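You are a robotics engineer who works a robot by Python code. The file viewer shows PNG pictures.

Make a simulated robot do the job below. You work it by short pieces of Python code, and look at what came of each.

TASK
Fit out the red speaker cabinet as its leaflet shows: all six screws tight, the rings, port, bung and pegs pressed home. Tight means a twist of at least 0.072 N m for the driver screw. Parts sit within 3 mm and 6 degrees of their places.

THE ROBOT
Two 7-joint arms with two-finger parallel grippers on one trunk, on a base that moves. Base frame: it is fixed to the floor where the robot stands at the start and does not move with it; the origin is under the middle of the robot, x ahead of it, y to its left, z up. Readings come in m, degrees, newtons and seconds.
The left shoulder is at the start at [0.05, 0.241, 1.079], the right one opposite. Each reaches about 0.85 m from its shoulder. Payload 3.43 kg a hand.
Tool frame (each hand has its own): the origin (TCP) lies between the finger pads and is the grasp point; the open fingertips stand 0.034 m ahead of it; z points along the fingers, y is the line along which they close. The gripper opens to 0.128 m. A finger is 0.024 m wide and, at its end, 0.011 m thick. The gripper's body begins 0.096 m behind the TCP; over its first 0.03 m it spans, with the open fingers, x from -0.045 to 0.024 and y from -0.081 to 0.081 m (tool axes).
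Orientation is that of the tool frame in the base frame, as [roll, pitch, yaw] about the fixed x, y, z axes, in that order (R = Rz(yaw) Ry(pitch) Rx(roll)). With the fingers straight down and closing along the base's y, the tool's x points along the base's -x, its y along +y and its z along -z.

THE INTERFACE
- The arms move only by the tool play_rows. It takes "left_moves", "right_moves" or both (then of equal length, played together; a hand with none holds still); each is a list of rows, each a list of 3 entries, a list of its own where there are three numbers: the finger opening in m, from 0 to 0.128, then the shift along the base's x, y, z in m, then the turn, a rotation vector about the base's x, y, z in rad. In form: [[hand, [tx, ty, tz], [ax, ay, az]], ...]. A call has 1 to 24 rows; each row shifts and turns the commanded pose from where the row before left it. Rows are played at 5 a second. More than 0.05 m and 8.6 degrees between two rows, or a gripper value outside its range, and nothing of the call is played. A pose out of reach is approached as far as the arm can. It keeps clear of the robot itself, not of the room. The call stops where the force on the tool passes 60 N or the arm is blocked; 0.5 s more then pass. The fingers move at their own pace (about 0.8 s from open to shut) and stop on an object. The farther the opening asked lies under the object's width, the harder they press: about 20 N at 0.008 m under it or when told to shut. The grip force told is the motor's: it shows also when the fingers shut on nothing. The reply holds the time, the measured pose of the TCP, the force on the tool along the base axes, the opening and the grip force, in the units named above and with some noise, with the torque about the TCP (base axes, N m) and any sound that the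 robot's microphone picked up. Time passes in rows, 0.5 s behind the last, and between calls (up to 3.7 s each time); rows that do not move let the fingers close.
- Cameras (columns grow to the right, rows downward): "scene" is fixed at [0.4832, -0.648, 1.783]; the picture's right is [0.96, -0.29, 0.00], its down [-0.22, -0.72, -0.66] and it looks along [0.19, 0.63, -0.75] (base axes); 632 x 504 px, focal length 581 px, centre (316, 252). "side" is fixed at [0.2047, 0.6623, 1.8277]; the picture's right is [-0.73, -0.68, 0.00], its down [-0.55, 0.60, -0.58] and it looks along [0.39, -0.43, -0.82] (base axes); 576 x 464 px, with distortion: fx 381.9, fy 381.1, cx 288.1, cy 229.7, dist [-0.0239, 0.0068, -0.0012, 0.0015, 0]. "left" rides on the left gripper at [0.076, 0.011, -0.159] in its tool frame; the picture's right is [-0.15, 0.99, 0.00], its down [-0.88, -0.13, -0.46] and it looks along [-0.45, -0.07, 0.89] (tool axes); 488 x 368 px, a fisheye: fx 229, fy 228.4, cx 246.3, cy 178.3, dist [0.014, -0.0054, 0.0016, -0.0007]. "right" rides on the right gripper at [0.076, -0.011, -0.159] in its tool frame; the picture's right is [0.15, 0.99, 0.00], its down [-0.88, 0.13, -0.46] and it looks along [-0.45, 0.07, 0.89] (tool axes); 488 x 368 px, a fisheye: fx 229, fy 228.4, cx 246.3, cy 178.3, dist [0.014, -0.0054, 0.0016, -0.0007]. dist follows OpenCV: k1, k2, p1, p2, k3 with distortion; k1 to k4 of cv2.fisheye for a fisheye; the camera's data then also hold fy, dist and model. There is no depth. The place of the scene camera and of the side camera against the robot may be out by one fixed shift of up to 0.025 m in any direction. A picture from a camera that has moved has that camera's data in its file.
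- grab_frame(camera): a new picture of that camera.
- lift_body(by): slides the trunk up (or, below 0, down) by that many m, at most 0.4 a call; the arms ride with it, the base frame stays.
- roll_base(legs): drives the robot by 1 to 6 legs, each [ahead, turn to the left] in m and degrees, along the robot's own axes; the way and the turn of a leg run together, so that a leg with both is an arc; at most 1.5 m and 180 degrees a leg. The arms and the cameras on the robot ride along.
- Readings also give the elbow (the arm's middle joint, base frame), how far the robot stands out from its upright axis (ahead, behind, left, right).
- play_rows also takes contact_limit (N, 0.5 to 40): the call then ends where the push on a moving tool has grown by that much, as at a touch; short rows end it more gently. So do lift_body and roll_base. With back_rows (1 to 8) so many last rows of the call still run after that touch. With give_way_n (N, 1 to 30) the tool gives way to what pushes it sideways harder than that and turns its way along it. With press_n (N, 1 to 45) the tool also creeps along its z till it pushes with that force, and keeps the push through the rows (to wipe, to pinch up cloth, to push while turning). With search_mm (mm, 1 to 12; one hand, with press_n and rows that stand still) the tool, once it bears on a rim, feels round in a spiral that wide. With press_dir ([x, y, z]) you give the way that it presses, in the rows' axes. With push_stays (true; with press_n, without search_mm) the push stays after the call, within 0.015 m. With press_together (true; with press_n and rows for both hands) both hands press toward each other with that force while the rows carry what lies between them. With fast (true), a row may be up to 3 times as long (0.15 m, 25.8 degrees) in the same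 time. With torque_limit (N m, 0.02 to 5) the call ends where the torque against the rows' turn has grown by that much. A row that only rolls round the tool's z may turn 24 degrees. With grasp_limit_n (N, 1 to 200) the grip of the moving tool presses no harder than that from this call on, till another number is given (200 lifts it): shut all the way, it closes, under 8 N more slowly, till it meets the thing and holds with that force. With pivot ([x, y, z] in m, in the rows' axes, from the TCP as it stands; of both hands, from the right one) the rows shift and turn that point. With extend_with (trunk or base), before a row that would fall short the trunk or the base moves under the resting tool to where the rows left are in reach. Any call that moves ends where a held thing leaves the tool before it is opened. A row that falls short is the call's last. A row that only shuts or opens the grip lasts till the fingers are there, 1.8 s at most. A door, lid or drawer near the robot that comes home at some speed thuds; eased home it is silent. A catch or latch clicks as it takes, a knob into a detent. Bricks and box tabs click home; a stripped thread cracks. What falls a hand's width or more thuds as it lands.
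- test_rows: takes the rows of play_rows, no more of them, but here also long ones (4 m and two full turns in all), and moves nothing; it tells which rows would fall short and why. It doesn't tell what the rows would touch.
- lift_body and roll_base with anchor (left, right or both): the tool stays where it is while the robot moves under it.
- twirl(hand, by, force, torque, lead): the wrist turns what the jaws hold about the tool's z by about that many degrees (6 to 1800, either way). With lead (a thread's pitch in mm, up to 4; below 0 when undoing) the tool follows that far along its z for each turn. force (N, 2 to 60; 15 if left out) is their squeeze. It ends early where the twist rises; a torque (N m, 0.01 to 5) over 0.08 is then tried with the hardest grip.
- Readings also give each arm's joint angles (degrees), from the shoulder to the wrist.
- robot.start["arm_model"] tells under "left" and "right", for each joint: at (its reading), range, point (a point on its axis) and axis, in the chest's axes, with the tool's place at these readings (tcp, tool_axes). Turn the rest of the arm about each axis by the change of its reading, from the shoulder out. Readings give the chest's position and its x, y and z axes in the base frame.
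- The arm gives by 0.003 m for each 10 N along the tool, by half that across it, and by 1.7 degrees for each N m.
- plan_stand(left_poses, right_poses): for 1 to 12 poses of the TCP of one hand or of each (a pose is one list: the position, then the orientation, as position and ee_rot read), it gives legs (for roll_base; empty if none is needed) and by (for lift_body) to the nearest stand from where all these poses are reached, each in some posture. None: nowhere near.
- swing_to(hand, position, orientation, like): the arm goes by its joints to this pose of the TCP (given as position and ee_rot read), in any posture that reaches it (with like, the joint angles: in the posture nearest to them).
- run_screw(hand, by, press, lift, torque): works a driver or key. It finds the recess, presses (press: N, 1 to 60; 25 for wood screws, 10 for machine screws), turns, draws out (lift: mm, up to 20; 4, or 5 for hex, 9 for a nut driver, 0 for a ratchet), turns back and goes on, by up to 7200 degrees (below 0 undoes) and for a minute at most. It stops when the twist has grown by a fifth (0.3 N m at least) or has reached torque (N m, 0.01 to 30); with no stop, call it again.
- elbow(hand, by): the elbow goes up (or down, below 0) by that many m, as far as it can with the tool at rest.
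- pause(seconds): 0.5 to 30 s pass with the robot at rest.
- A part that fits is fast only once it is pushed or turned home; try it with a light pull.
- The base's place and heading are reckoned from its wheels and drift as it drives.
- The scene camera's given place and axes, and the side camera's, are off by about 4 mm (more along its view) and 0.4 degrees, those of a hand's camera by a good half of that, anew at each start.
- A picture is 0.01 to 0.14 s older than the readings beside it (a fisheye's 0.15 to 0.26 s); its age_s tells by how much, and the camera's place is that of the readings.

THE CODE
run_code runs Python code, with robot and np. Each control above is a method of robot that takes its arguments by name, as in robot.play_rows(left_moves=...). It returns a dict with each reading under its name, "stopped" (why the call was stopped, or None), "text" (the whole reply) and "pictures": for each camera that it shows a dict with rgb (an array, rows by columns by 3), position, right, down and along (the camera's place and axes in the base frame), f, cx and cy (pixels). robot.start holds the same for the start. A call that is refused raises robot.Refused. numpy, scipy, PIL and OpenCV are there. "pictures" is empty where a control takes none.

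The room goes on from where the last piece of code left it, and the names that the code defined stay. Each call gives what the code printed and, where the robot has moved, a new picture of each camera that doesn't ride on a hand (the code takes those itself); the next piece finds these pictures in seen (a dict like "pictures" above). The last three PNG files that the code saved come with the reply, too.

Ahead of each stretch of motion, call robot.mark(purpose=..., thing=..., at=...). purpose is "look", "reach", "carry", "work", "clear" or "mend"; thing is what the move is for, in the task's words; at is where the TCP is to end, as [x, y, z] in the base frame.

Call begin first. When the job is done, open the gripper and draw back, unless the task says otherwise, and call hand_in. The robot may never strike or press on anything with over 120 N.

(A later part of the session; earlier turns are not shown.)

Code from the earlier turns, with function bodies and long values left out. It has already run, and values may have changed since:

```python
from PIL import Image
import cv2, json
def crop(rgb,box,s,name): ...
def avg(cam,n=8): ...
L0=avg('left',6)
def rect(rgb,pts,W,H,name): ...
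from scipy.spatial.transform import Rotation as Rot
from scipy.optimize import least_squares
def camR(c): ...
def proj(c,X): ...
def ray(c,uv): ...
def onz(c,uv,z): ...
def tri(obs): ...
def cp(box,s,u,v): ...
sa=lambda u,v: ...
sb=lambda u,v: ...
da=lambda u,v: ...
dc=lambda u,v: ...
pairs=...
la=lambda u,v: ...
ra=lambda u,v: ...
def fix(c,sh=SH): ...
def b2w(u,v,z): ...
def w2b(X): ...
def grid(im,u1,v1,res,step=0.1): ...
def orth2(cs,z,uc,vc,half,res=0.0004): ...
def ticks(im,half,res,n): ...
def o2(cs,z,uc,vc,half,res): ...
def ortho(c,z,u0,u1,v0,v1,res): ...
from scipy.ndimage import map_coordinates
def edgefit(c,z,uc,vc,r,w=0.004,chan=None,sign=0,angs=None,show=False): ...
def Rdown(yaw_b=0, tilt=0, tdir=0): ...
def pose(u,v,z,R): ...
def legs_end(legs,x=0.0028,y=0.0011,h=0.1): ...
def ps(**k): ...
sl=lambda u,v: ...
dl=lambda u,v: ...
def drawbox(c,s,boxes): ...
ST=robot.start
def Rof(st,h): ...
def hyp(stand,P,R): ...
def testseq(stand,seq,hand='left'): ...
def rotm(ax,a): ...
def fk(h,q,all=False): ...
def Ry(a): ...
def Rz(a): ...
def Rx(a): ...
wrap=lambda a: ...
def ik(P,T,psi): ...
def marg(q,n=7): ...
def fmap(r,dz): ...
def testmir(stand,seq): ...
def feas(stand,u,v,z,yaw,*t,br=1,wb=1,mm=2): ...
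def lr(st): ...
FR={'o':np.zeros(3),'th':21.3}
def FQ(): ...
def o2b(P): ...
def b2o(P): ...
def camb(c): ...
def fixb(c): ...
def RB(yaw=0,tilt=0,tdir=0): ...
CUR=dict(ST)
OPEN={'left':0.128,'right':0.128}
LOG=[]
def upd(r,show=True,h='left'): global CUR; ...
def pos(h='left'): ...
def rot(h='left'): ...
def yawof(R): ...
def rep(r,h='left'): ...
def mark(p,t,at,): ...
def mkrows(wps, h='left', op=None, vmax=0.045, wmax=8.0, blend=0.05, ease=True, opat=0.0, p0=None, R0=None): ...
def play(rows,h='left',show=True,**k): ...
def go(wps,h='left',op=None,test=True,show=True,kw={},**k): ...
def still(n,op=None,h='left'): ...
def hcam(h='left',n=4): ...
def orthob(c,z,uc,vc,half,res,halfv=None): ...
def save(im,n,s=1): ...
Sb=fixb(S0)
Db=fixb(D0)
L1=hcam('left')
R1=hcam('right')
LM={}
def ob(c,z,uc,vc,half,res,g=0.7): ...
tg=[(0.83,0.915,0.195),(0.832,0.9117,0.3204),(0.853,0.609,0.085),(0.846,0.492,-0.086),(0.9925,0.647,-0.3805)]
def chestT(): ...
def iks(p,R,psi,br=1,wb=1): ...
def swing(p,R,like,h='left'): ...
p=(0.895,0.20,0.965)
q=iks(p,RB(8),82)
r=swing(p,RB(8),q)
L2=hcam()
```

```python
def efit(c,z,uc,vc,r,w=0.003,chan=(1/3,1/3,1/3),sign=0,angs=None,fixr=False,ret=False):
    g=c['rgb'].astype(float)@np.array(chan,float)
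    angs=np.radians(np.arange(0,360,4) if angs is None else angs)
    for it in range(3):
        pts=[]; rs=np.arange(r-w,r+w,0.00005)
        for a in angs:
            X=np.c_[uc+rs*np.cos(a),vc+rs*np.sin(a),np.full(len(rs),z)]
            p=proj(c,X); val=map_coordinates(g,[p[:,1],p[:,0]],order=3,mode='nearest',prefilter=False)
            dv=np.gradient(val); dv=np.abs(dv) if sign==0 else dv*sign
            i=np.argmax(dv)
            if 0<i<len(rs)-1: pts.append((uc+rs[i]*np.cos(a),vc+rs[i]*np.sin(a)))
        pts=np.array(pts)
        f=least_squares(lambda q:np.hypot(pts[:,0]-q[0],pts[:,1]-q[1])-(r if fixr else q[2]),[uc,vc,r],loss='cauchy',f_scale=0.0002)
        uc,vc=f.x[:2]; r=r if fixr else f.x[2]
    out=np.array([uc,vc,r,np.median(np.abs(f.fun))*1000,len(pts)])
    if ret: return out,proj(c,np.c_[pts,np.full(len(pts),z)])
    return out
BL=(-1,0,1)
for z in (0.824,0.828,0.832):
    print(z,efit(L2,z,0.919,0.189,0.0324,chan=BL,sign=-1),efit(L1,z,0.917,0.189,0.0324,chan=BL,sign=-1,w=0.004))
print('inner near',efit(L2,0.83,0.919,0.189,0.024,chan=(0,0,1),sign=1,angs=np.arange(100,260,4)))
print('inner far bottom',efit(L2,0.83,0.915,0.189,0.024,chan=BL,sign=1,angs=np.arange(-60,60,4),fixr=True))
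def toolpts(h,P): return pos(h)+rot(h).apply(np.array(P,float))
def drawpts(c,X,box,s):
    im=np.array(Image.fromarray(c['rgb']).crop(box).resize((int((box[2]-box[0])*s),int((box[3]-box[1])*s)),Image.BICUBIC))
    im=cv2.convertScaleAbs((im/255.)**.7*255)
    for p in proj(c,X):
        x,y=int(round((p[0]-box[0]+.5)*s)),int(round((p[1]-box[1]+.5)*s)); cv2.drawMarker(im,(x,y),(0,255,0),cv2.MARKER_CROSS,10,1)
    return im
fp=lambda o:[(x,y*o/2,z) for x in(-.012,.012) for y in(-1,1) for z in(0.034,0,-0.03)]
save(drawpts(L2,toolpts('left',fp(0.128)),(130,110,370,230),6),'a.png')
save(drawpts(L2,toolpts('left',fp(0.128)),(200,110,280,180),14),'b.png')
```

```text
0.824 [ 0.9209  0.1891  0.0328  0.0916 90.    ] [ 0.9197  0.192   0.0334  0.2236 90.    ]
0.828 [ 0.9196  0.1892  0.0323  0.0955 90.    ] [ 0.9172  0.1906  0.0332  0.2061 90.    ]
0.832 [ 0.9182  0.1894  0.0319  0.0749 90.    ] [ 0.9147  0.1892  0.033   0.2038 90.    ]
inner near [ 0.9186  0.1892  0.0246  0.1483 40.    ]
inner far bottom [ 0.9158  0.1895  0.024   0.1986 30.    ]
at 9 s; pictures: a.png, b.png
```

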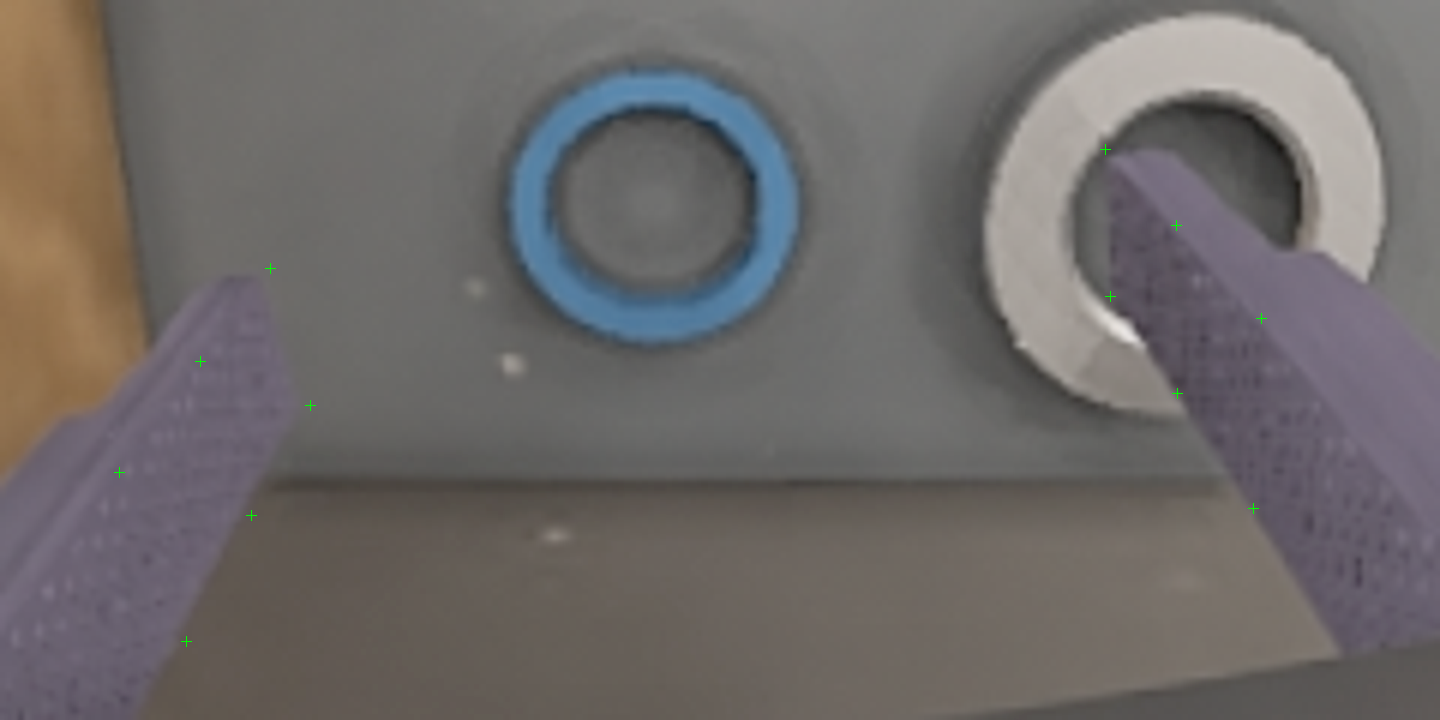

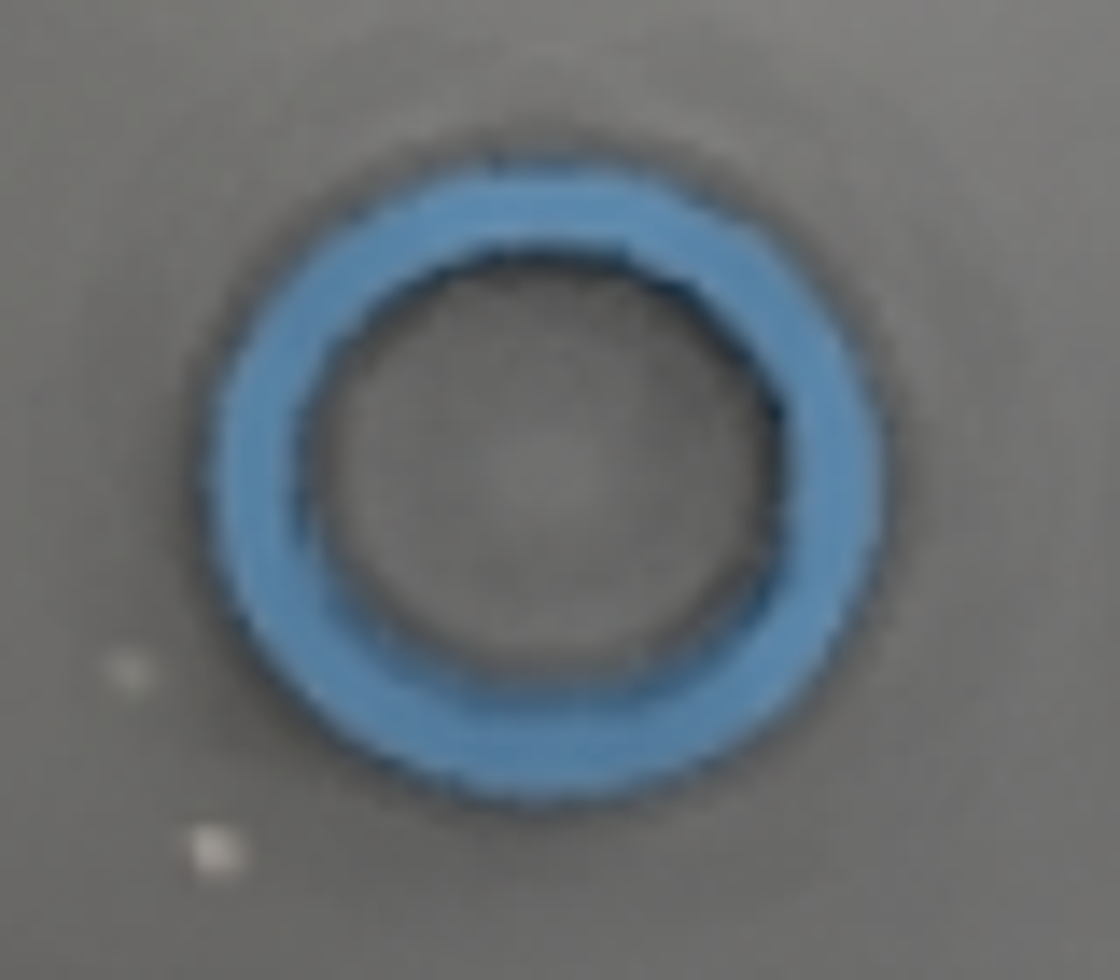

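```python
mark('reach','small gasket',(0.920,0.190,0.866))
r=go([((0.920,0.190,0.92),RB(3)),((0.920,0.190,0.866),RB(3))],op=0.082,vmax=0.03)
L3=hcam(); save(drawpts(L3,toolpts('left',fp(CUR['left_opening'])),(150,100,350,230),6),'a.png')
for z in (0.824,0.828,0.832): print(z,efit(L3,z,0.919,0.189,0.0324,chan=BL,sign=-1,angs=np.r_[-60:60:3,120:240:3]))
```

```text
t 11.0 stop: None | p [0.9213 0.1905 0.8648] rpy [ 0.4 -0.1  3. ] open 0.082 grip 0.0 F [ 0.  -0.8 -0.2] M [-0.009  0.004 -0.04 ] 
   q [81.5, 69.9, -107.5, 47.2, -74.6, 69.6, -166.1] elb [0.64 0.22 1.2 ] chest [ 0.1919 -0.1026  1.226 ]
   * left joints allow a turn about the tool's z of : [0.0, -340.0]
0.824 [ 0.9213  0.1876  0.0328  0.095  80.    ]
0.828 [ 0.9198  0.1878  0.0322  0.0992 80.    ]
0.832 [ 0.9182  0.1879  0.0315  0.0965 80.    ]
at 11 s; pictures: scene, side, a.png
```

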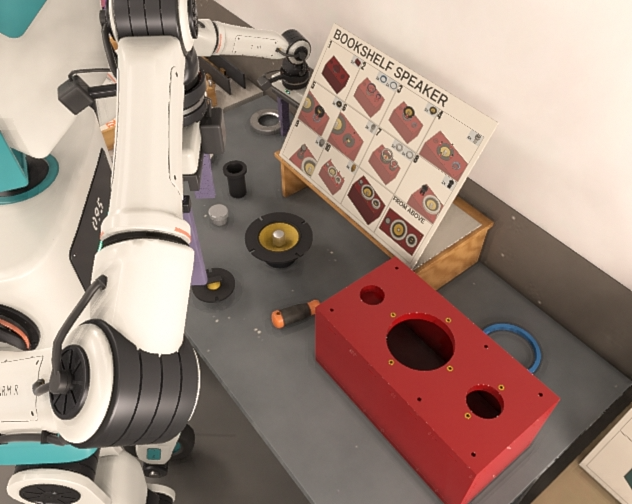

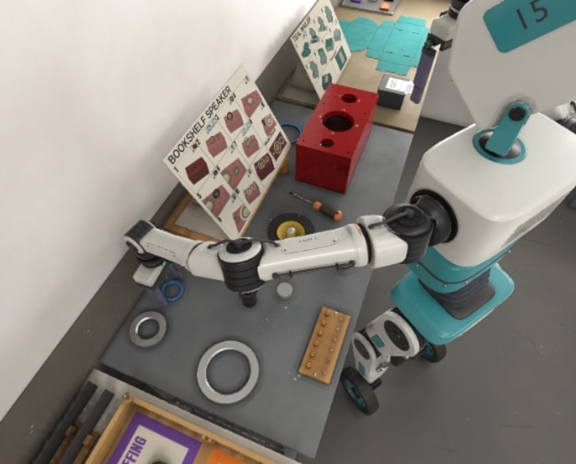

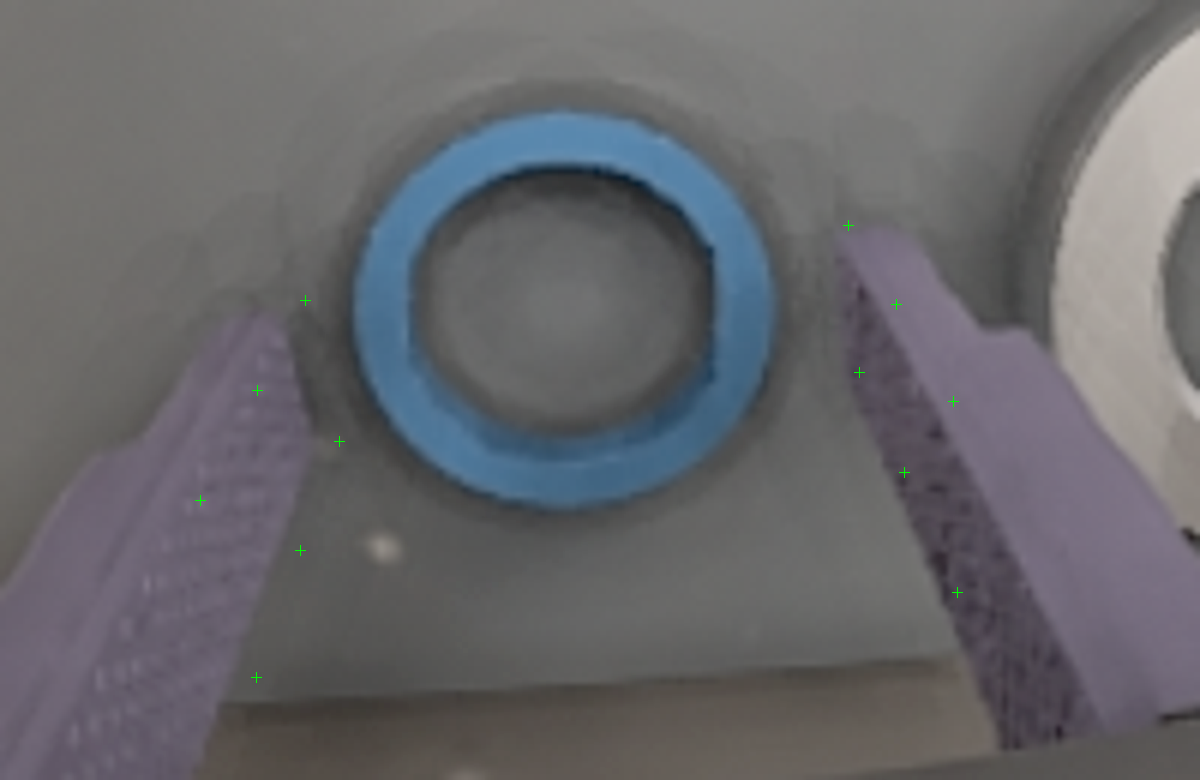

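```python
g=robot.grab_frame(camera='left'); print(g['text'],g['taken']); print({k:v for k,v in camb(g['pictures']['left']).items() if k!='rgb'}); print({k:v for k,v in L3.items() if k!='rgb'})
r=upd(robot.pause(seconds=0.5))
L3=hcam(); save(drawpts(L3,toolpts('left',fp(CUR['left_opening'])),(150,100,350,230),6),'a.png')
for z in (0.824,0.828,0.832): print(z,efit(L3,z,0.919,0.189,0.0324,chan=BL,sign=-1,angs=np.r_[-60:60:3,120:240:3]))
print(rot().inv().apply(L3['position']-pos()))
```

```text
taken 
{'position': array([0.8459, 0.1962, 1.0242]), 'right': array([0.0941, 0.9955, 0.0053]), 'down': array([ 0.8857, -0.0861,  0.4562]), 'along': array([ 0.4546, -0.0382, -0.8899]), 'f': 229.0, 'cx': 246.3, 'cy': 178.3, 'fy': 228.4, 'dist': array([ 0.014 , -0.0054,  0.0016, -0.0007]), 'model': 'fisheye', 'age_s': 0.182}
{'position': array([0.8459, 0.1962, 1.0242]), 'right': array([0.0941, 0.9955, 0.0053]), 'down': array([ 0.8857, -0.0861,  0.4562]), 'along': array([ 0.4546, -0.0382, -0.8899]), 'f': 229.0, 'cx': 246.3, 'cy': 178.3, 'fy': 228.4, 'dist': array([ 0.014 , -0.0054,  0.0016, -0.0007]), 'model': 'fisheye', 'age_s': 0.182}
t 11.5 stop: None | p [0.9213 0.1906 0.865 ] rpy [ 0.4 -0.1  3. ] open 0.082 grip 0.0 F [ 0.1 -0.3 -0.3] M [-0.002  0.022  0.   ] 
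   q [81.5, 69.9, -107.5, 47.3, -74.7, 69.6, -166.0] elb [0.64 0.23 1.2 ] chest [ 0.1918 -0.1027  1.226 ]
   * left_mean force : [0.14, 0.41, -0.33]
   * right_mean force : [-0.19, 0.27, 0.03]
0.824 [ 0.922   0.1878  0.0332  0.0942 80.    ]
0.828 [ 0.9205  0.1879  0.0325  0.0949 80.    ]
0.832 [ 0.919   0.1881  0.0319  0.0947 80.    ]
[ 0.0748  0.0107 -0.1595]
at 11 s; pictures: scene, side, a.png
```

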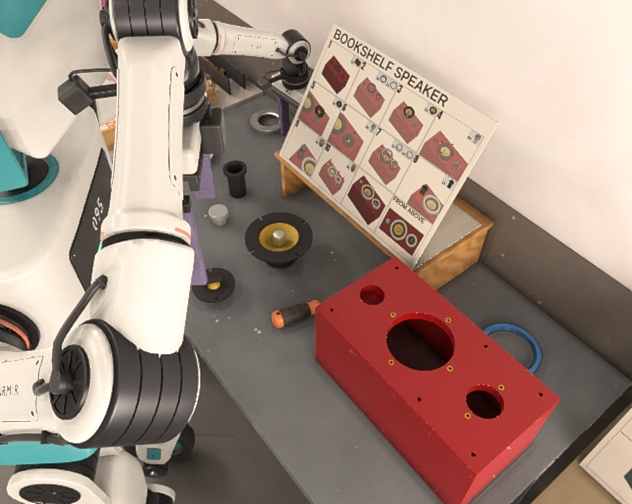

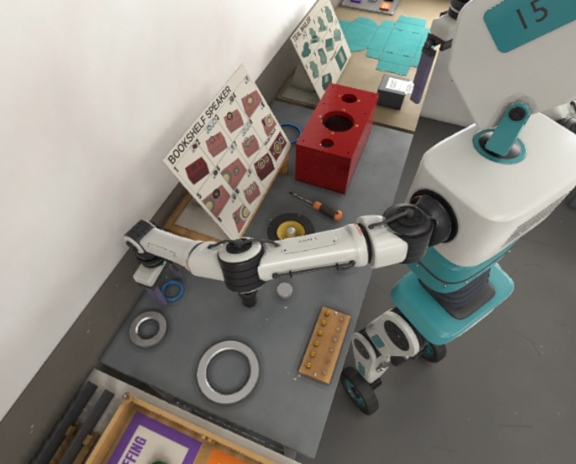

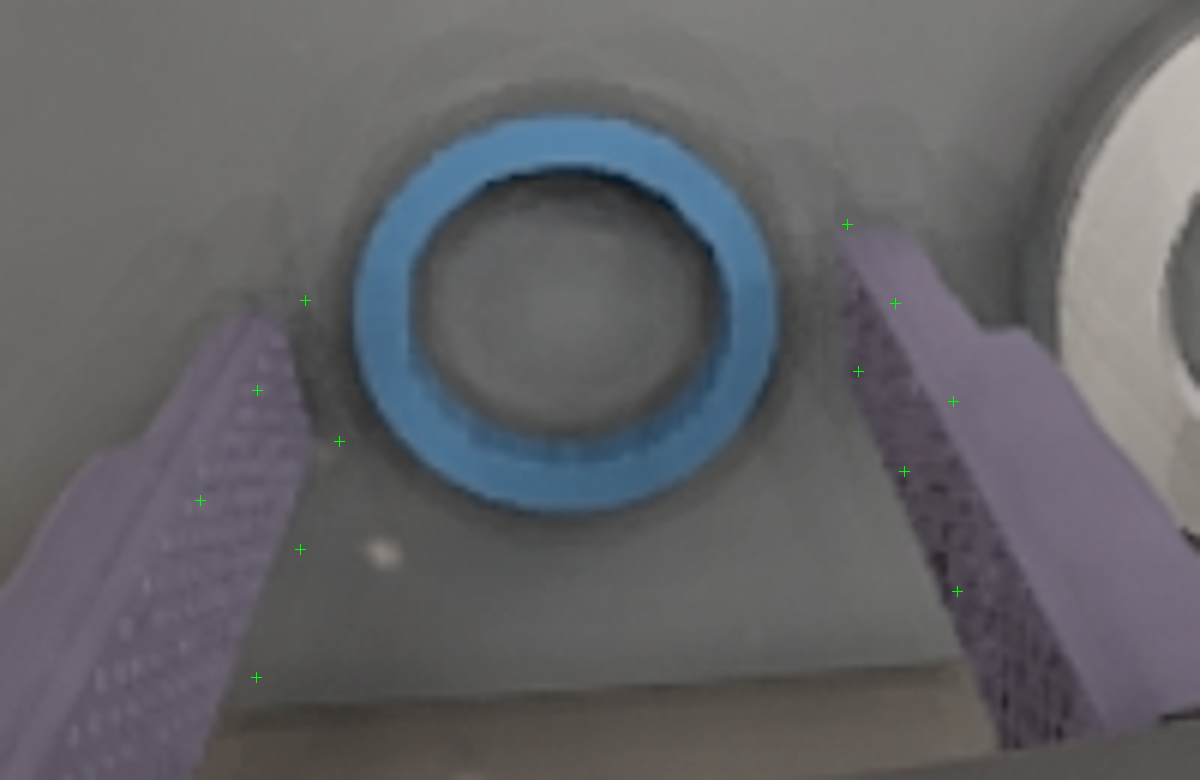

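```python
def rel(d,n=1,op=None,h='left',rv=(0,0,0)):
    return [[float(OPEN[h] if op is None else op),[float(x) for x in FQ().apply(np.array(d,float)/n)],[float(x) for x in FQ().apply(np.radians(np.array(rv,float))/n)]] for i in range(n)]
mark('reach','small gasket',(0.921,0.190,0.856))
r=play(rel((0,0,-0.006),2)+rel((0,0,-0.010),8),contact_limit=3)
```

```text
t 13.9 stop: stopped in row 10 (left hand): the force on the tool changed by as much as was asked; the commanded pose now lies on the row's line, as far along as the tool got | p [0.9207 0.1905 0.854 ] rpy [0.3 0.  3. ] open 0.082 grip 0.1 F [-0.9 -0.9  0.3] M [-0.036  0.046  0.02 ] 
   q [79.5, 69.0, -107.2, 45.8, -73.5, 68.2, -166.9] elb [0.64 0.22 1.19] chest [ 0.1917 -0.1027  1.226 ]
   * left joints allow a turn about the tool's z of : [0.0, -340.0]
   * stopped in row 10 (left hand) : the force on the tool changed by as much as was asked; the commanded pose now lies on the row's line, as far along as the tool got
at 14 s; pictures: scene, side
```

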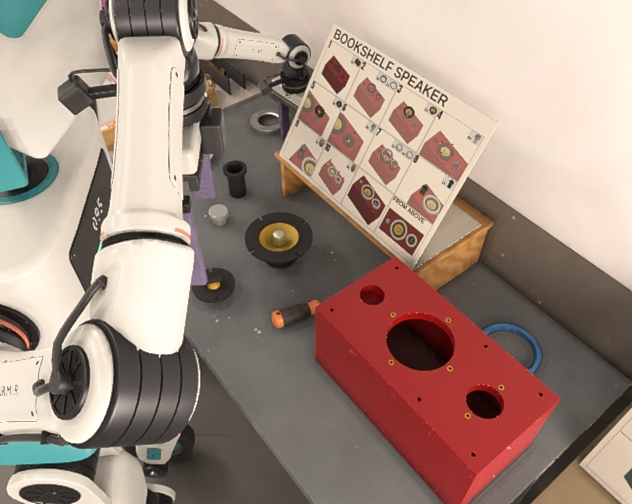

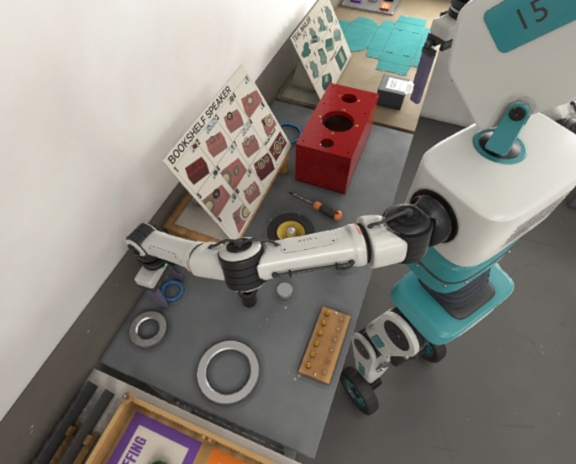

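```python
mark('reach','small gasket',(0.921,0.190,0.8565))
r=play(rel((0,0,0.0025),1)+still(2,op=0.0),grasp_limit_n=12)
L4=hcam(); save(drawpts(L4,toolpts('left',fp(CUR['left_opening'])),(150,100,350,230),6),'a.png')
for z in (0.826,0.828): print(z,efit(L4,z,0.920,0.189,0.0324,chan=BL,sign=-1,angs=np.r_[-60:60:3,120:240:3]))
```

```text
t 15.4 stop: None | p [0.919  0.1909 0.857 ] rpy [ 0.5 -0.1  3. ] open 0.0633 grip 11.2 F [-0.4 -0.  -0.1] M [ 0.032 -0.002  0.01 ] 
   q [79.9, 69.4, -107.2, 46.5, -73.9, 68.4, -166.6] elb [0.64 0.22 1.2 ] chest [ 0.1918 -0.1027  1.226 ]
   * left_mean force : [-0.14, -0.11, -0.33]
   * right_mean force : [0.16, 0.19, 0.0]
   * left joints allow a turn about the tool's z of : [0.0, -340.0]
0.826 [ 0.9216  0.1894  0.0329  0.0516 80.    ]
0.828 [ 0.9208  0.1895  0.0326  0.0516 80.    ]
at 15 s; pictures: scene, side, a.png
```

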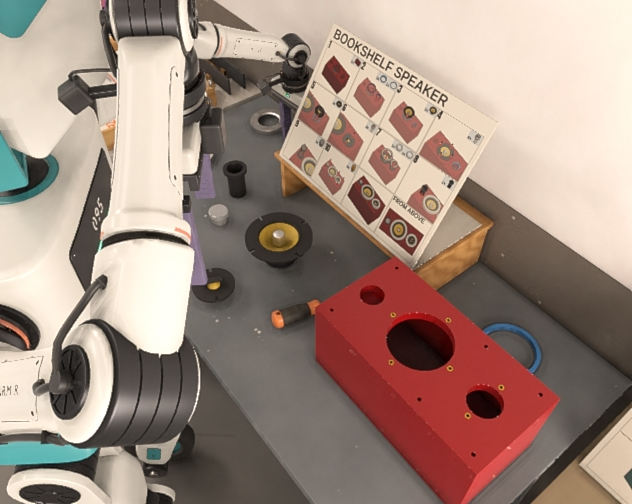

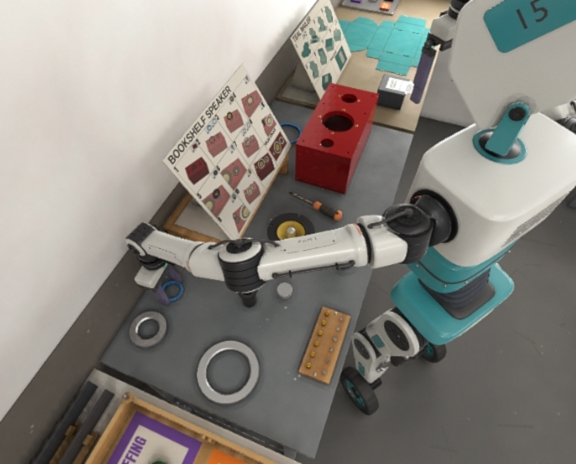

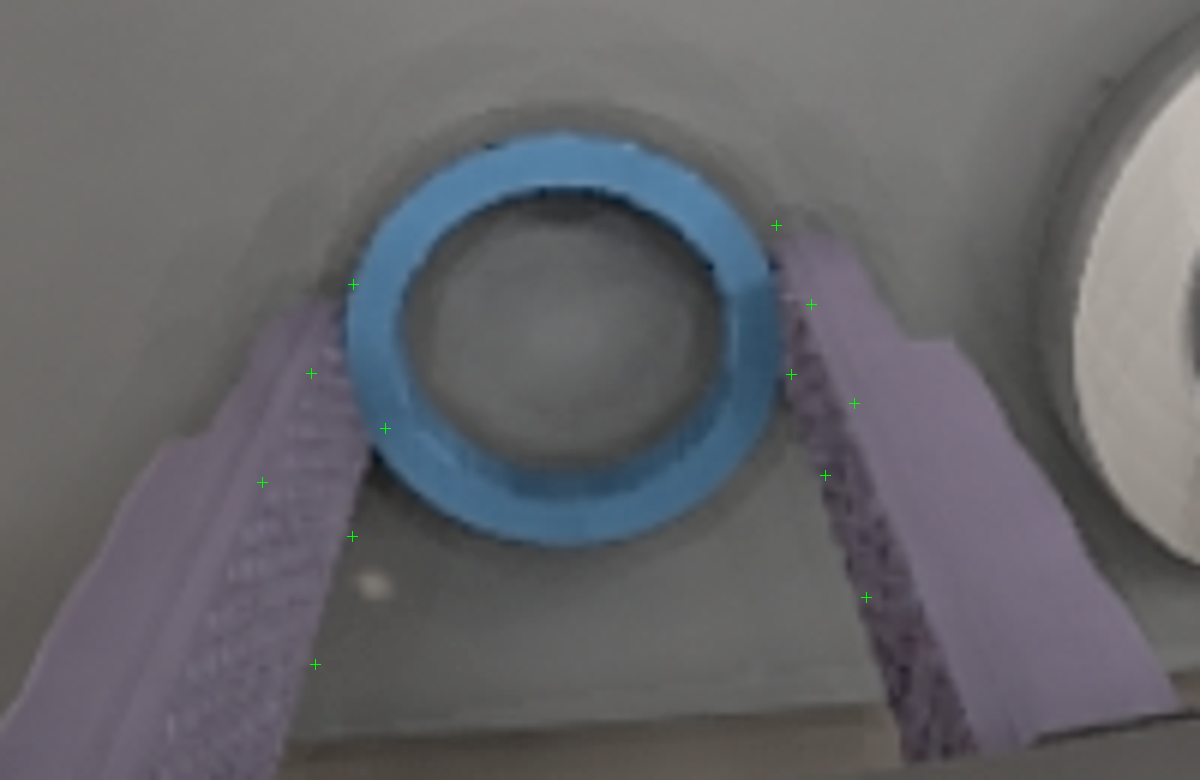

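```python
def r2b(P):   # robot frame -> bench
    x,y,hd=CUR['robot x, y, heading']; return o2b(Rot.from_euler('z',hd,degrees=True).apply(P)+[x,y,0])
def hdg(): return CUR['robot x, y, heading'][2]-FR['th']
def pad(a,b):
    n=max(len(a),len(b)); f=lambda r:r+[[r[-1][0],[0,0,0],[0,0,0]]]*(n-len(r)); return f(a),f(b)
def play2(a,b,test=True,**k):
    a,b=pad(a,b)
    if test:
        t=robot.test_rows(left_moves=a,right_moves=b)['text']
        if 'every row' not in t: print('NOT PLAYED',t); return None
    r=robot.play_rows(left_moves=a,right_moves=b,**k); OPEN['left']=a[-1][0]; OPEN['right']=b[-1][0]; upd(r); rep({},'right'); return r
def intool(X,h='left'): return rot(h).inv().apply(np.array(X)-pos(h))
GS=intool((0.9208,0.1895,0.828)); print(GS)
pc=r2b([0.42,0.20,1.12])
a=mkrows([((0.917,0.191,0.93),None),((0.78,0.17,1.01),RB(5)),((0.68,0.0,1.09),RB(0)),(pc,RB(-5))],vmax=0.04,blend=0.08)
b=mkrows([(r2b([0.33,-0.3,1.24]),None),(r2b([0.28,-0.45,1.12]),RB(hdg()-20))],'right',vmax=0.035,blend=0.1)
print(len(a),len(b))
mark('carry','small gasket',pc)
r=play2(a,b)
L5=hcam(); save(drawpts(L5,toolpts('left',fp(CUR['left_opening'])),(150,100,350,230),6),'a.png')
```

```text
[-0.0016 -0.0017  0.029 ]
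17 14
NOT PLAYED right hand would fall short: row 12, 13, 14 (row 12: joint 1, 6 at its end (1 is at the shoulder); short by 0.024 m and 2.0 degrees; another posture of the arm reaches the last pose; with extend_with the robot looks for a place from which the rows are in reach)
at 15 s; pictures: scene, side, a.png
```

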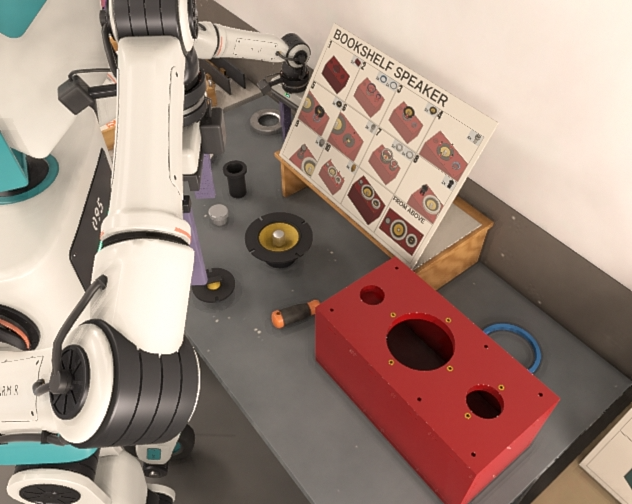

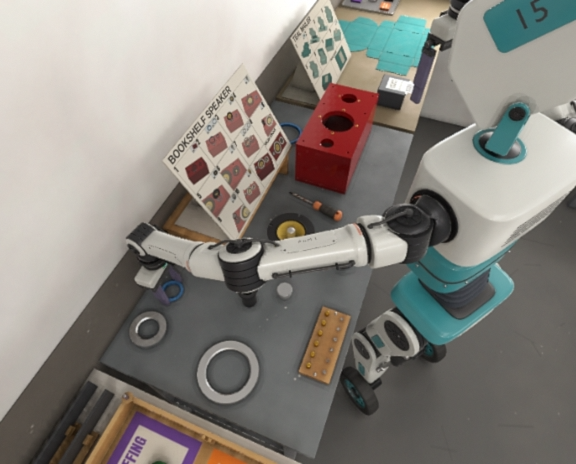

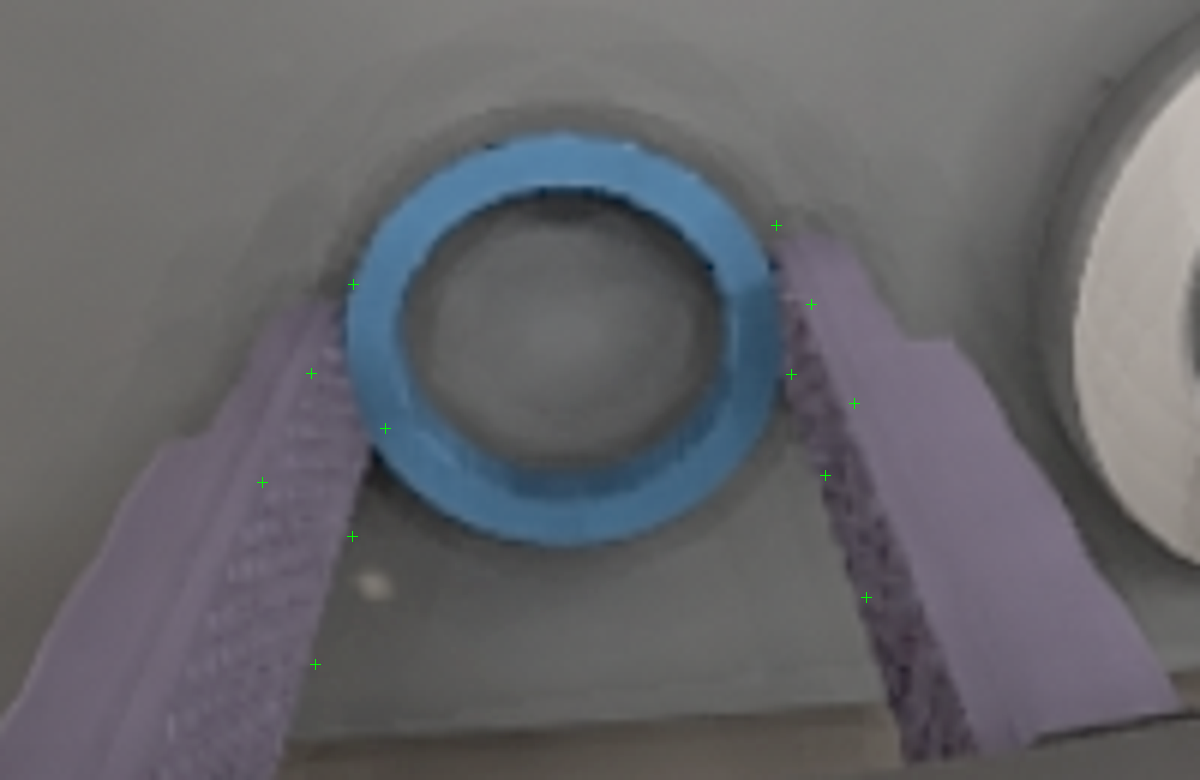

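```python
for tgt in ([0.30,-0.40,1.0],[0.32,-0.38,1.02],[0.33,-0.36,1.05],[0.34,-0.34,1.08]):
    b=mkrows([(r2b([0.35,-0.25,1.17]),None),(r2b(tgt),RB(hdg()-20))],'right',vmax=0.035,blend=0.1)
    t=robot.test_rows(right_moves=b)['text']; print(tgt,t)
    if 'every' in t: break
mark('carry','small gasket',pc)
r=play2(a,b)
L5=hcam(); save(drawpts(L5,toolpts('left',fp(CUR['left_opening'])),(150,100,350,230),6),'a.png')
```

```text
[0.3, -0.4, 1.0] every row is in reach
t 19.5 stop: None | p [ 0.6488 -0.1854  1.1204] rpy [-0.1  0.3 -5.2] open 0.0633 grip 11.1 F [-0.7 -0.8 -0.2] M [-0.015  0.017 -0.01 ] 
   q [108.9, 46.9, -89.1, 107.2, -73.0, 99.8, -87.3] elb [0.67 0.11 1.29] chest [ 0.1918 -0.1025  1.2238]
   * left joints allow a turn about the tool's z of : [80.0, -280.0]
   * right joints allow a turn about the tool's z of : [290.0, -40.0]
t None stop: None | p [ 0.2038 -0.6018  1.0013] rpy [  0.1   0.2 -55.2] open 0.1278 grip 0.1 F [-0.4  0.7  0.1] M [-0.009  0.004 -0.02 ] 
   q [106.4, 94.7, -102.8, 129.2, -88.6, 93.5, -125.9] elb [-0.09 -0.58  1.22] chest [ 0.1918 -0.1025  1.2238]
at 19 s; pictures: scene, side, a.png
```

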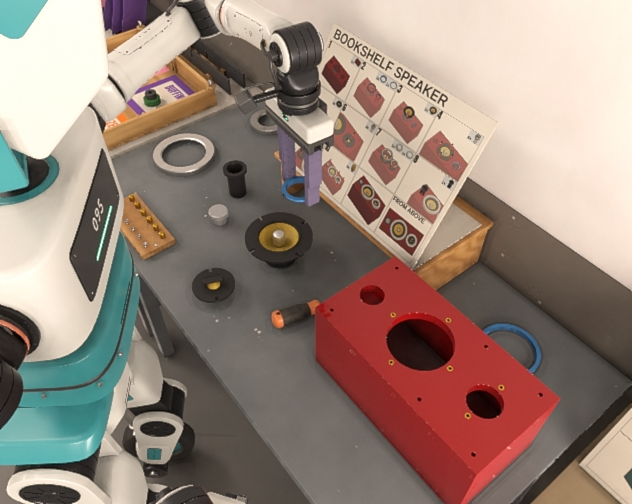

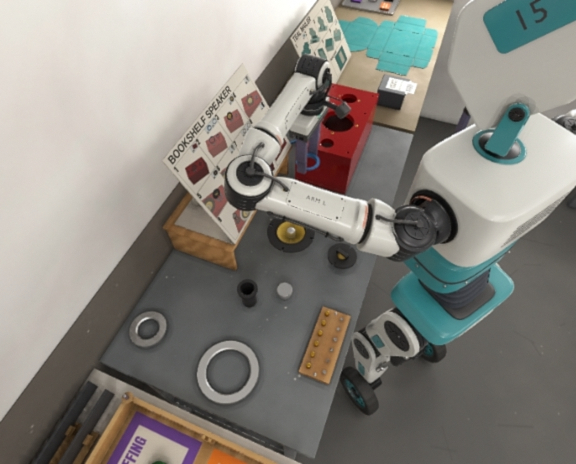

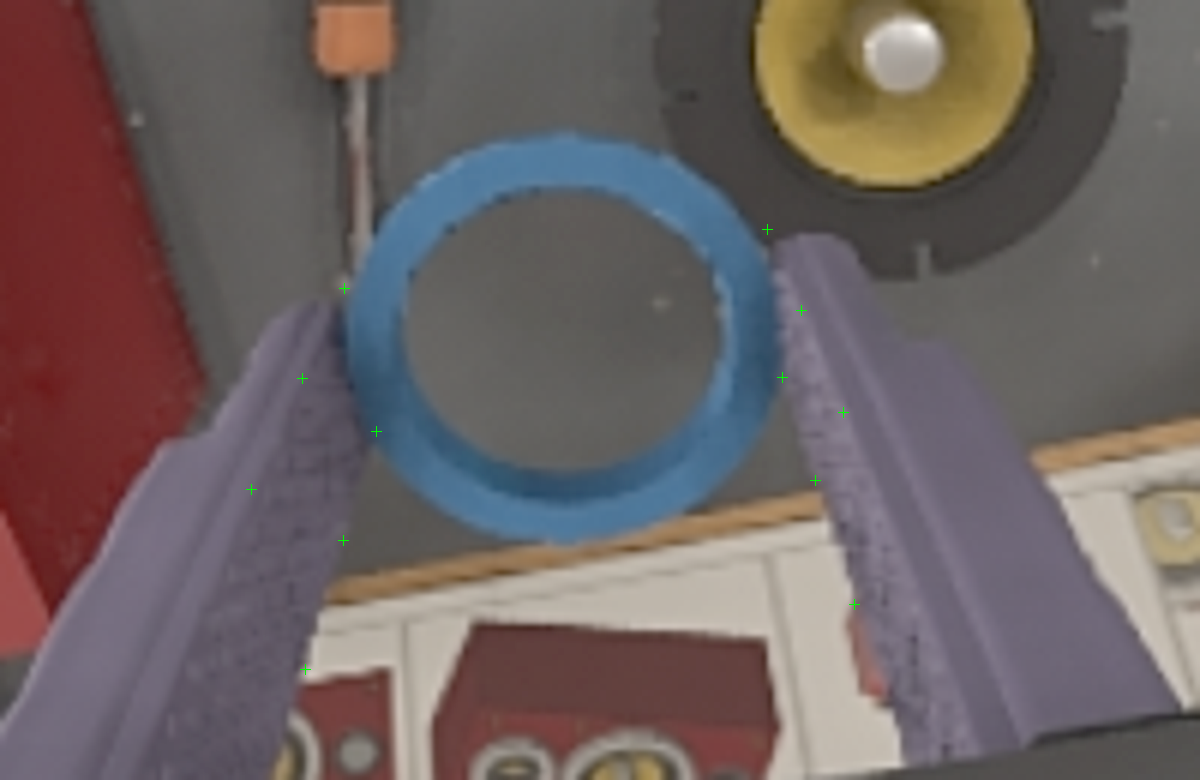

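```python
def camintool(c,st,h='left'):
    R=FQ().inv()*Rot.from_euler('xyz',st[h+'_ee_rot'],degrees=True); p=o2b(st[h+'_position'])
    Rc=R.inv()*Rot.from_matrix(camR(c)); return R.inv().apply(c['position']-p),Rc
ref=None
for nm,c,t in [('L0',camb(L0),0.0),('L1',L1,4.4),('L2',L2,9.5),('L3',L3,11.5),('L4',L4,15.4),('L5',L5,19.5)]:
    st=ST if t==0 else [l for l in LOG if l.get('time')==t][-1]
    p,Rc=camintool(c,st)
    if ref is None: ref=Rc
    print(nm,p,np.degrees((Rc*ref.inv()).as_rotvec()))
    A=np.array(st['chest axes']); hd=st['robot x, y, heading'][2]
    A=A.T if abs(np.degrees(np.arctan2(A[1,0],A[0,0]))-hd)>abs(np.degrees(np.arctan2(A[0,1],A[0,0]))-hd) else A
    P,T=fk('left',st['left_joint angles']); print('   fk-tcp',A@P+st['chest position']-st['left_position'], np.degrees((Rot.from_matrix(A@T)*Rot.from_euler('xyz',st['left_ee_rot'],degrees=True).inv()).as_rotvec()))
print(camR({'right':[-0.15,0.99,0],'down':[-0.88,-0.13,-0.46],'along':[-0.45,-0.07,0.89]})); print(ref.as_matrix())
save(L5['rgb'],'a.png',3)
```

```text
L0 [ 0.0743  0.0115 -0.1605] [0. 0. 0.]
   fk-tcp [-0.0005  0.0005 -0.0007] [0.0638 0.0818 0.0031]
L1 [ 0.0769  0.0131 -0.1584] [-0.0581 -0.3056 -0.0845]
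   fk-tcp [-0.0001  0.0006 -0.0008] [ 0.0088 -0.0166 -0.0722]
L2 [ 0.0747  0.0125 -0.1585] [-0.1077 -0.1407  0.1231]
   fk-tcp [-0.0001  0.0016 -0.0008] [-0.0393  0.0021 -0.0265]
L3 [ 0.0748  0.0107 -0.1595] [-0.0016 -0.1525 -0.0286]
   fk-tcp [-0.0003 -0.0009  0.0007] [-0.0151  0.0992 -0.0128]
L4 [ 0.0731  0.0124 -0.1585] [ 0.1186 -0.0885 -0.0029]
   fk-tcp [ 0.0016 -0.0001 -0.    ] [-0.1551 -0.1008 -0.093 ]
L5 [ 0.0743  0.0134 -0.158 ] [ 0.0458 -0.3471 -0.1303]
   fk-tcp [ 0.0012  0.0012 -0.0009] [-0.1043 -0.1949  0.1125]
[[-0.1488 -0.8795 -0.4521]
 [ 0.9889 -0.1316 -0.0694]
 [ 0.0015 -0.4574  0.8892]]
[[-0.1466 -0.8816 -0.4487]
 [ 0.9892 -0.13   -0.0679]
 [ 0.0015 -0.4538  0.8911]]
at 19 s; pictures: a.png
```

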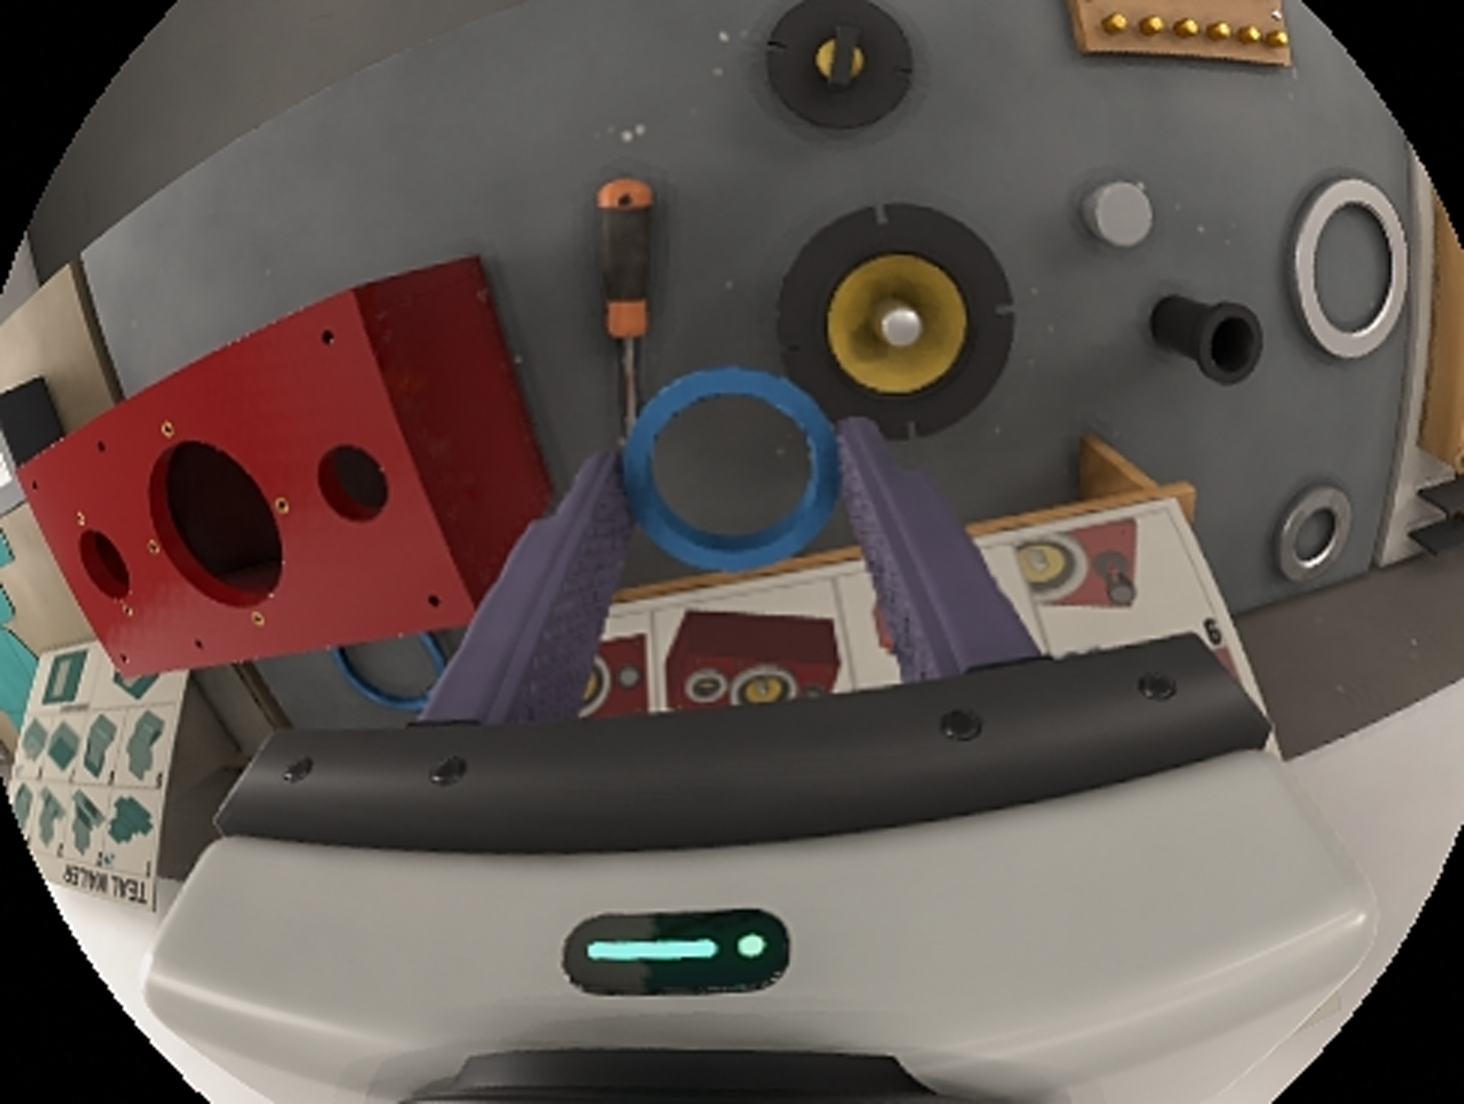

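```python
def axisb():
    x,y,hd=CUR['robot x, y, heading']; return o2b([x,y,0])[:2],hd-FR['th']
a0,h0=axisb(); tgt=np.array([0.197,-0.48]); d=tgt-a0; hd=np.degrees(np.arctan2(d[1],d[0]))
legs=[[0.0,float(hd-h0)],[float(np.linalg.norm(d)),0.0],[0.0,float(-23-hd)]]; print(a0,h0,legs)
mark('carry','small gasket',(0.66,-0.46,1.12))
r=upd(robot.roll_base(legs=legs)); print(axisb())
L6=hcam(); save(L6['rgb'],'a.png',3)
```

```text
[ 0.1908 -0.1016] -35.6 [[0.0, -53.468037249275405], [0.37848824126924363, 0.0], [0.0, 66.0680372492754]]
t 29.4 stop: stopped in leg 3: the robot was blocked (the scanner: something stands in the base's way); the commanded pose is now the measured one | p [ 0.498  -0.8149  1.1195] rpy [ -0.1   0.2 -42. ] open 0.0633 grip 11.4 F [ 0.   0.3 -0.9] M [-0.017 -0.015  0.   ] 
   q [108.9, 46.9, -89.1, 107.4, -73.0, 99.9, -87.2] elb [ 0.69 -0.59  1.3 ] chest [ 0.1817 -0.4759  1.2244]
   * stops so far : 1
   * stopped in leg 3 : the robot was blocked (the scanner: something stands in the base's way); the commanded pose is now the measured one
(array([ 0.184 , -0.4737]), -72.6)
at 29 s; pictures: scene, side, a.png
```

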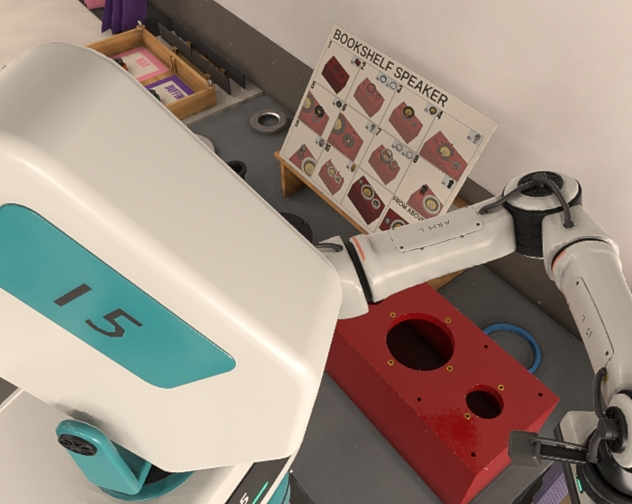

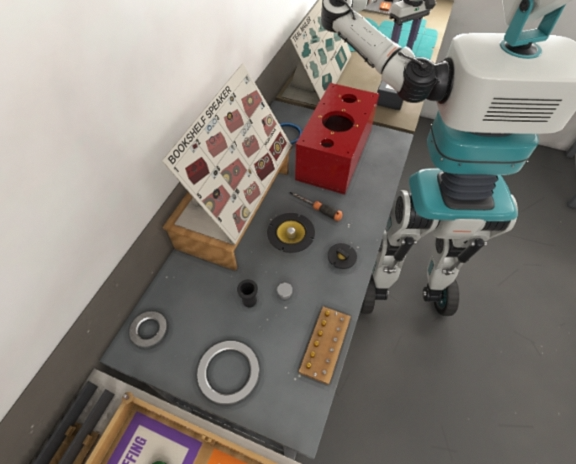

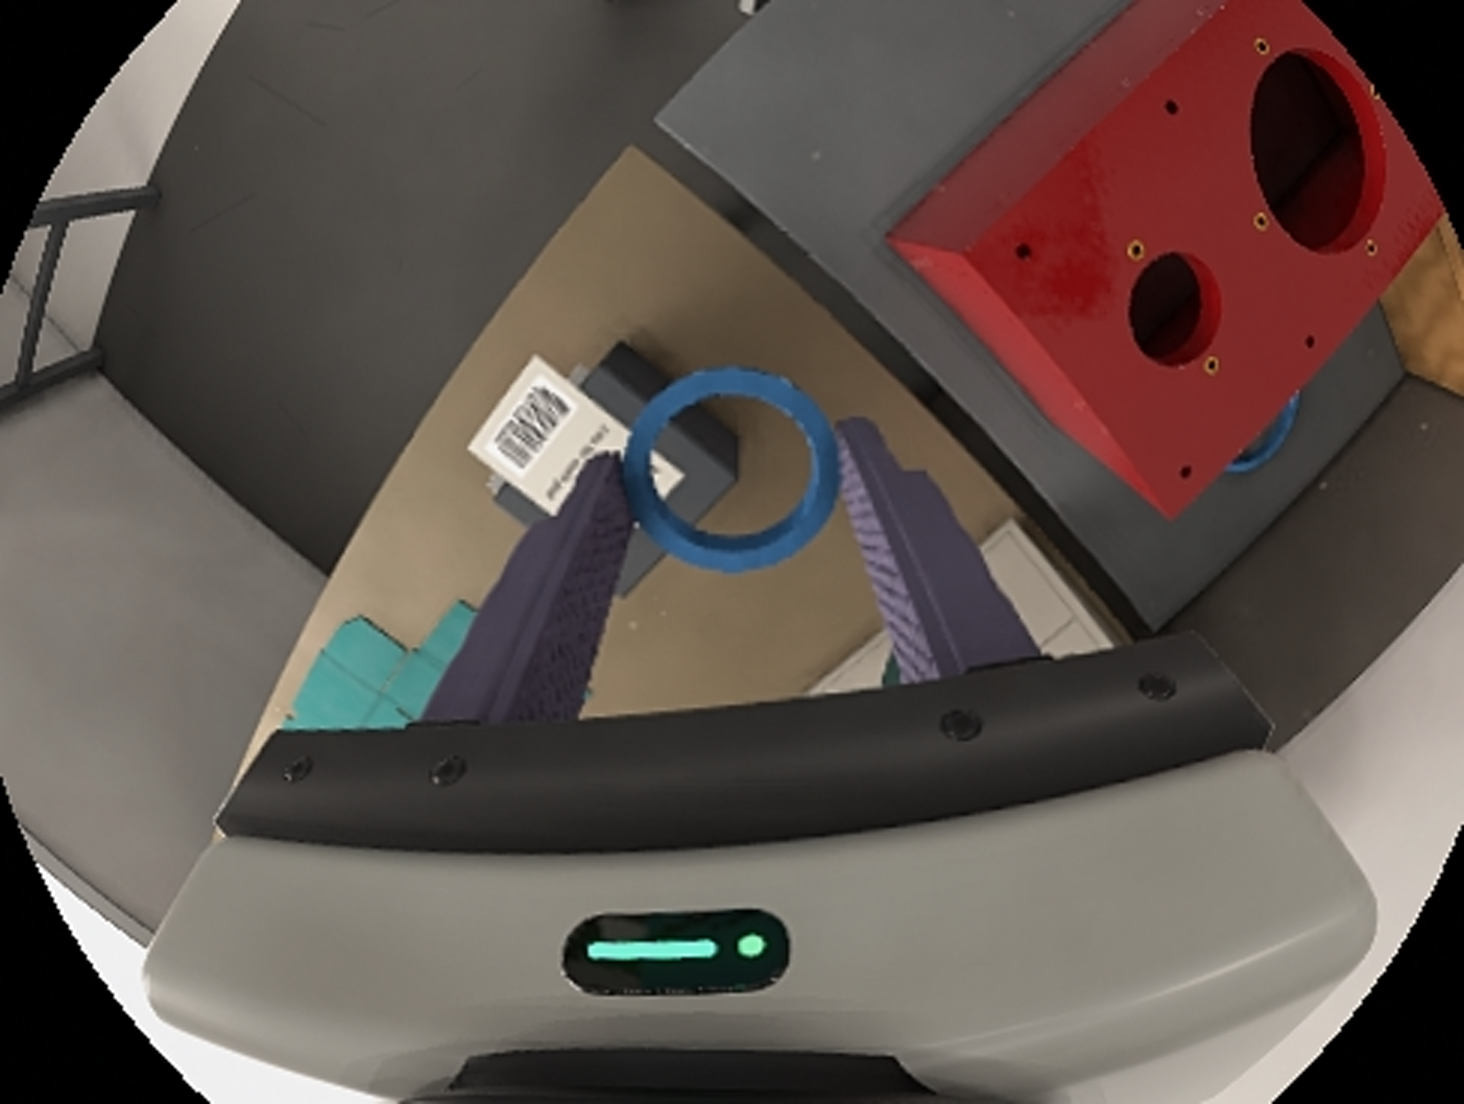

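```python
R6=hcam('right'); print(CUR['stands out'],CUR['trunk travel left (down, up)'])
save(R6['rgb'],'a.png',3)
D6=fixb(avg('side',6)); crop(D6['rgb'],(340,100,540,340),6,'b.png')
```

```text
[0.473, 0.28, 0.515, 0.614] [-0.396, 0.005]
at 29 s; pictures: a.png, b.png
```

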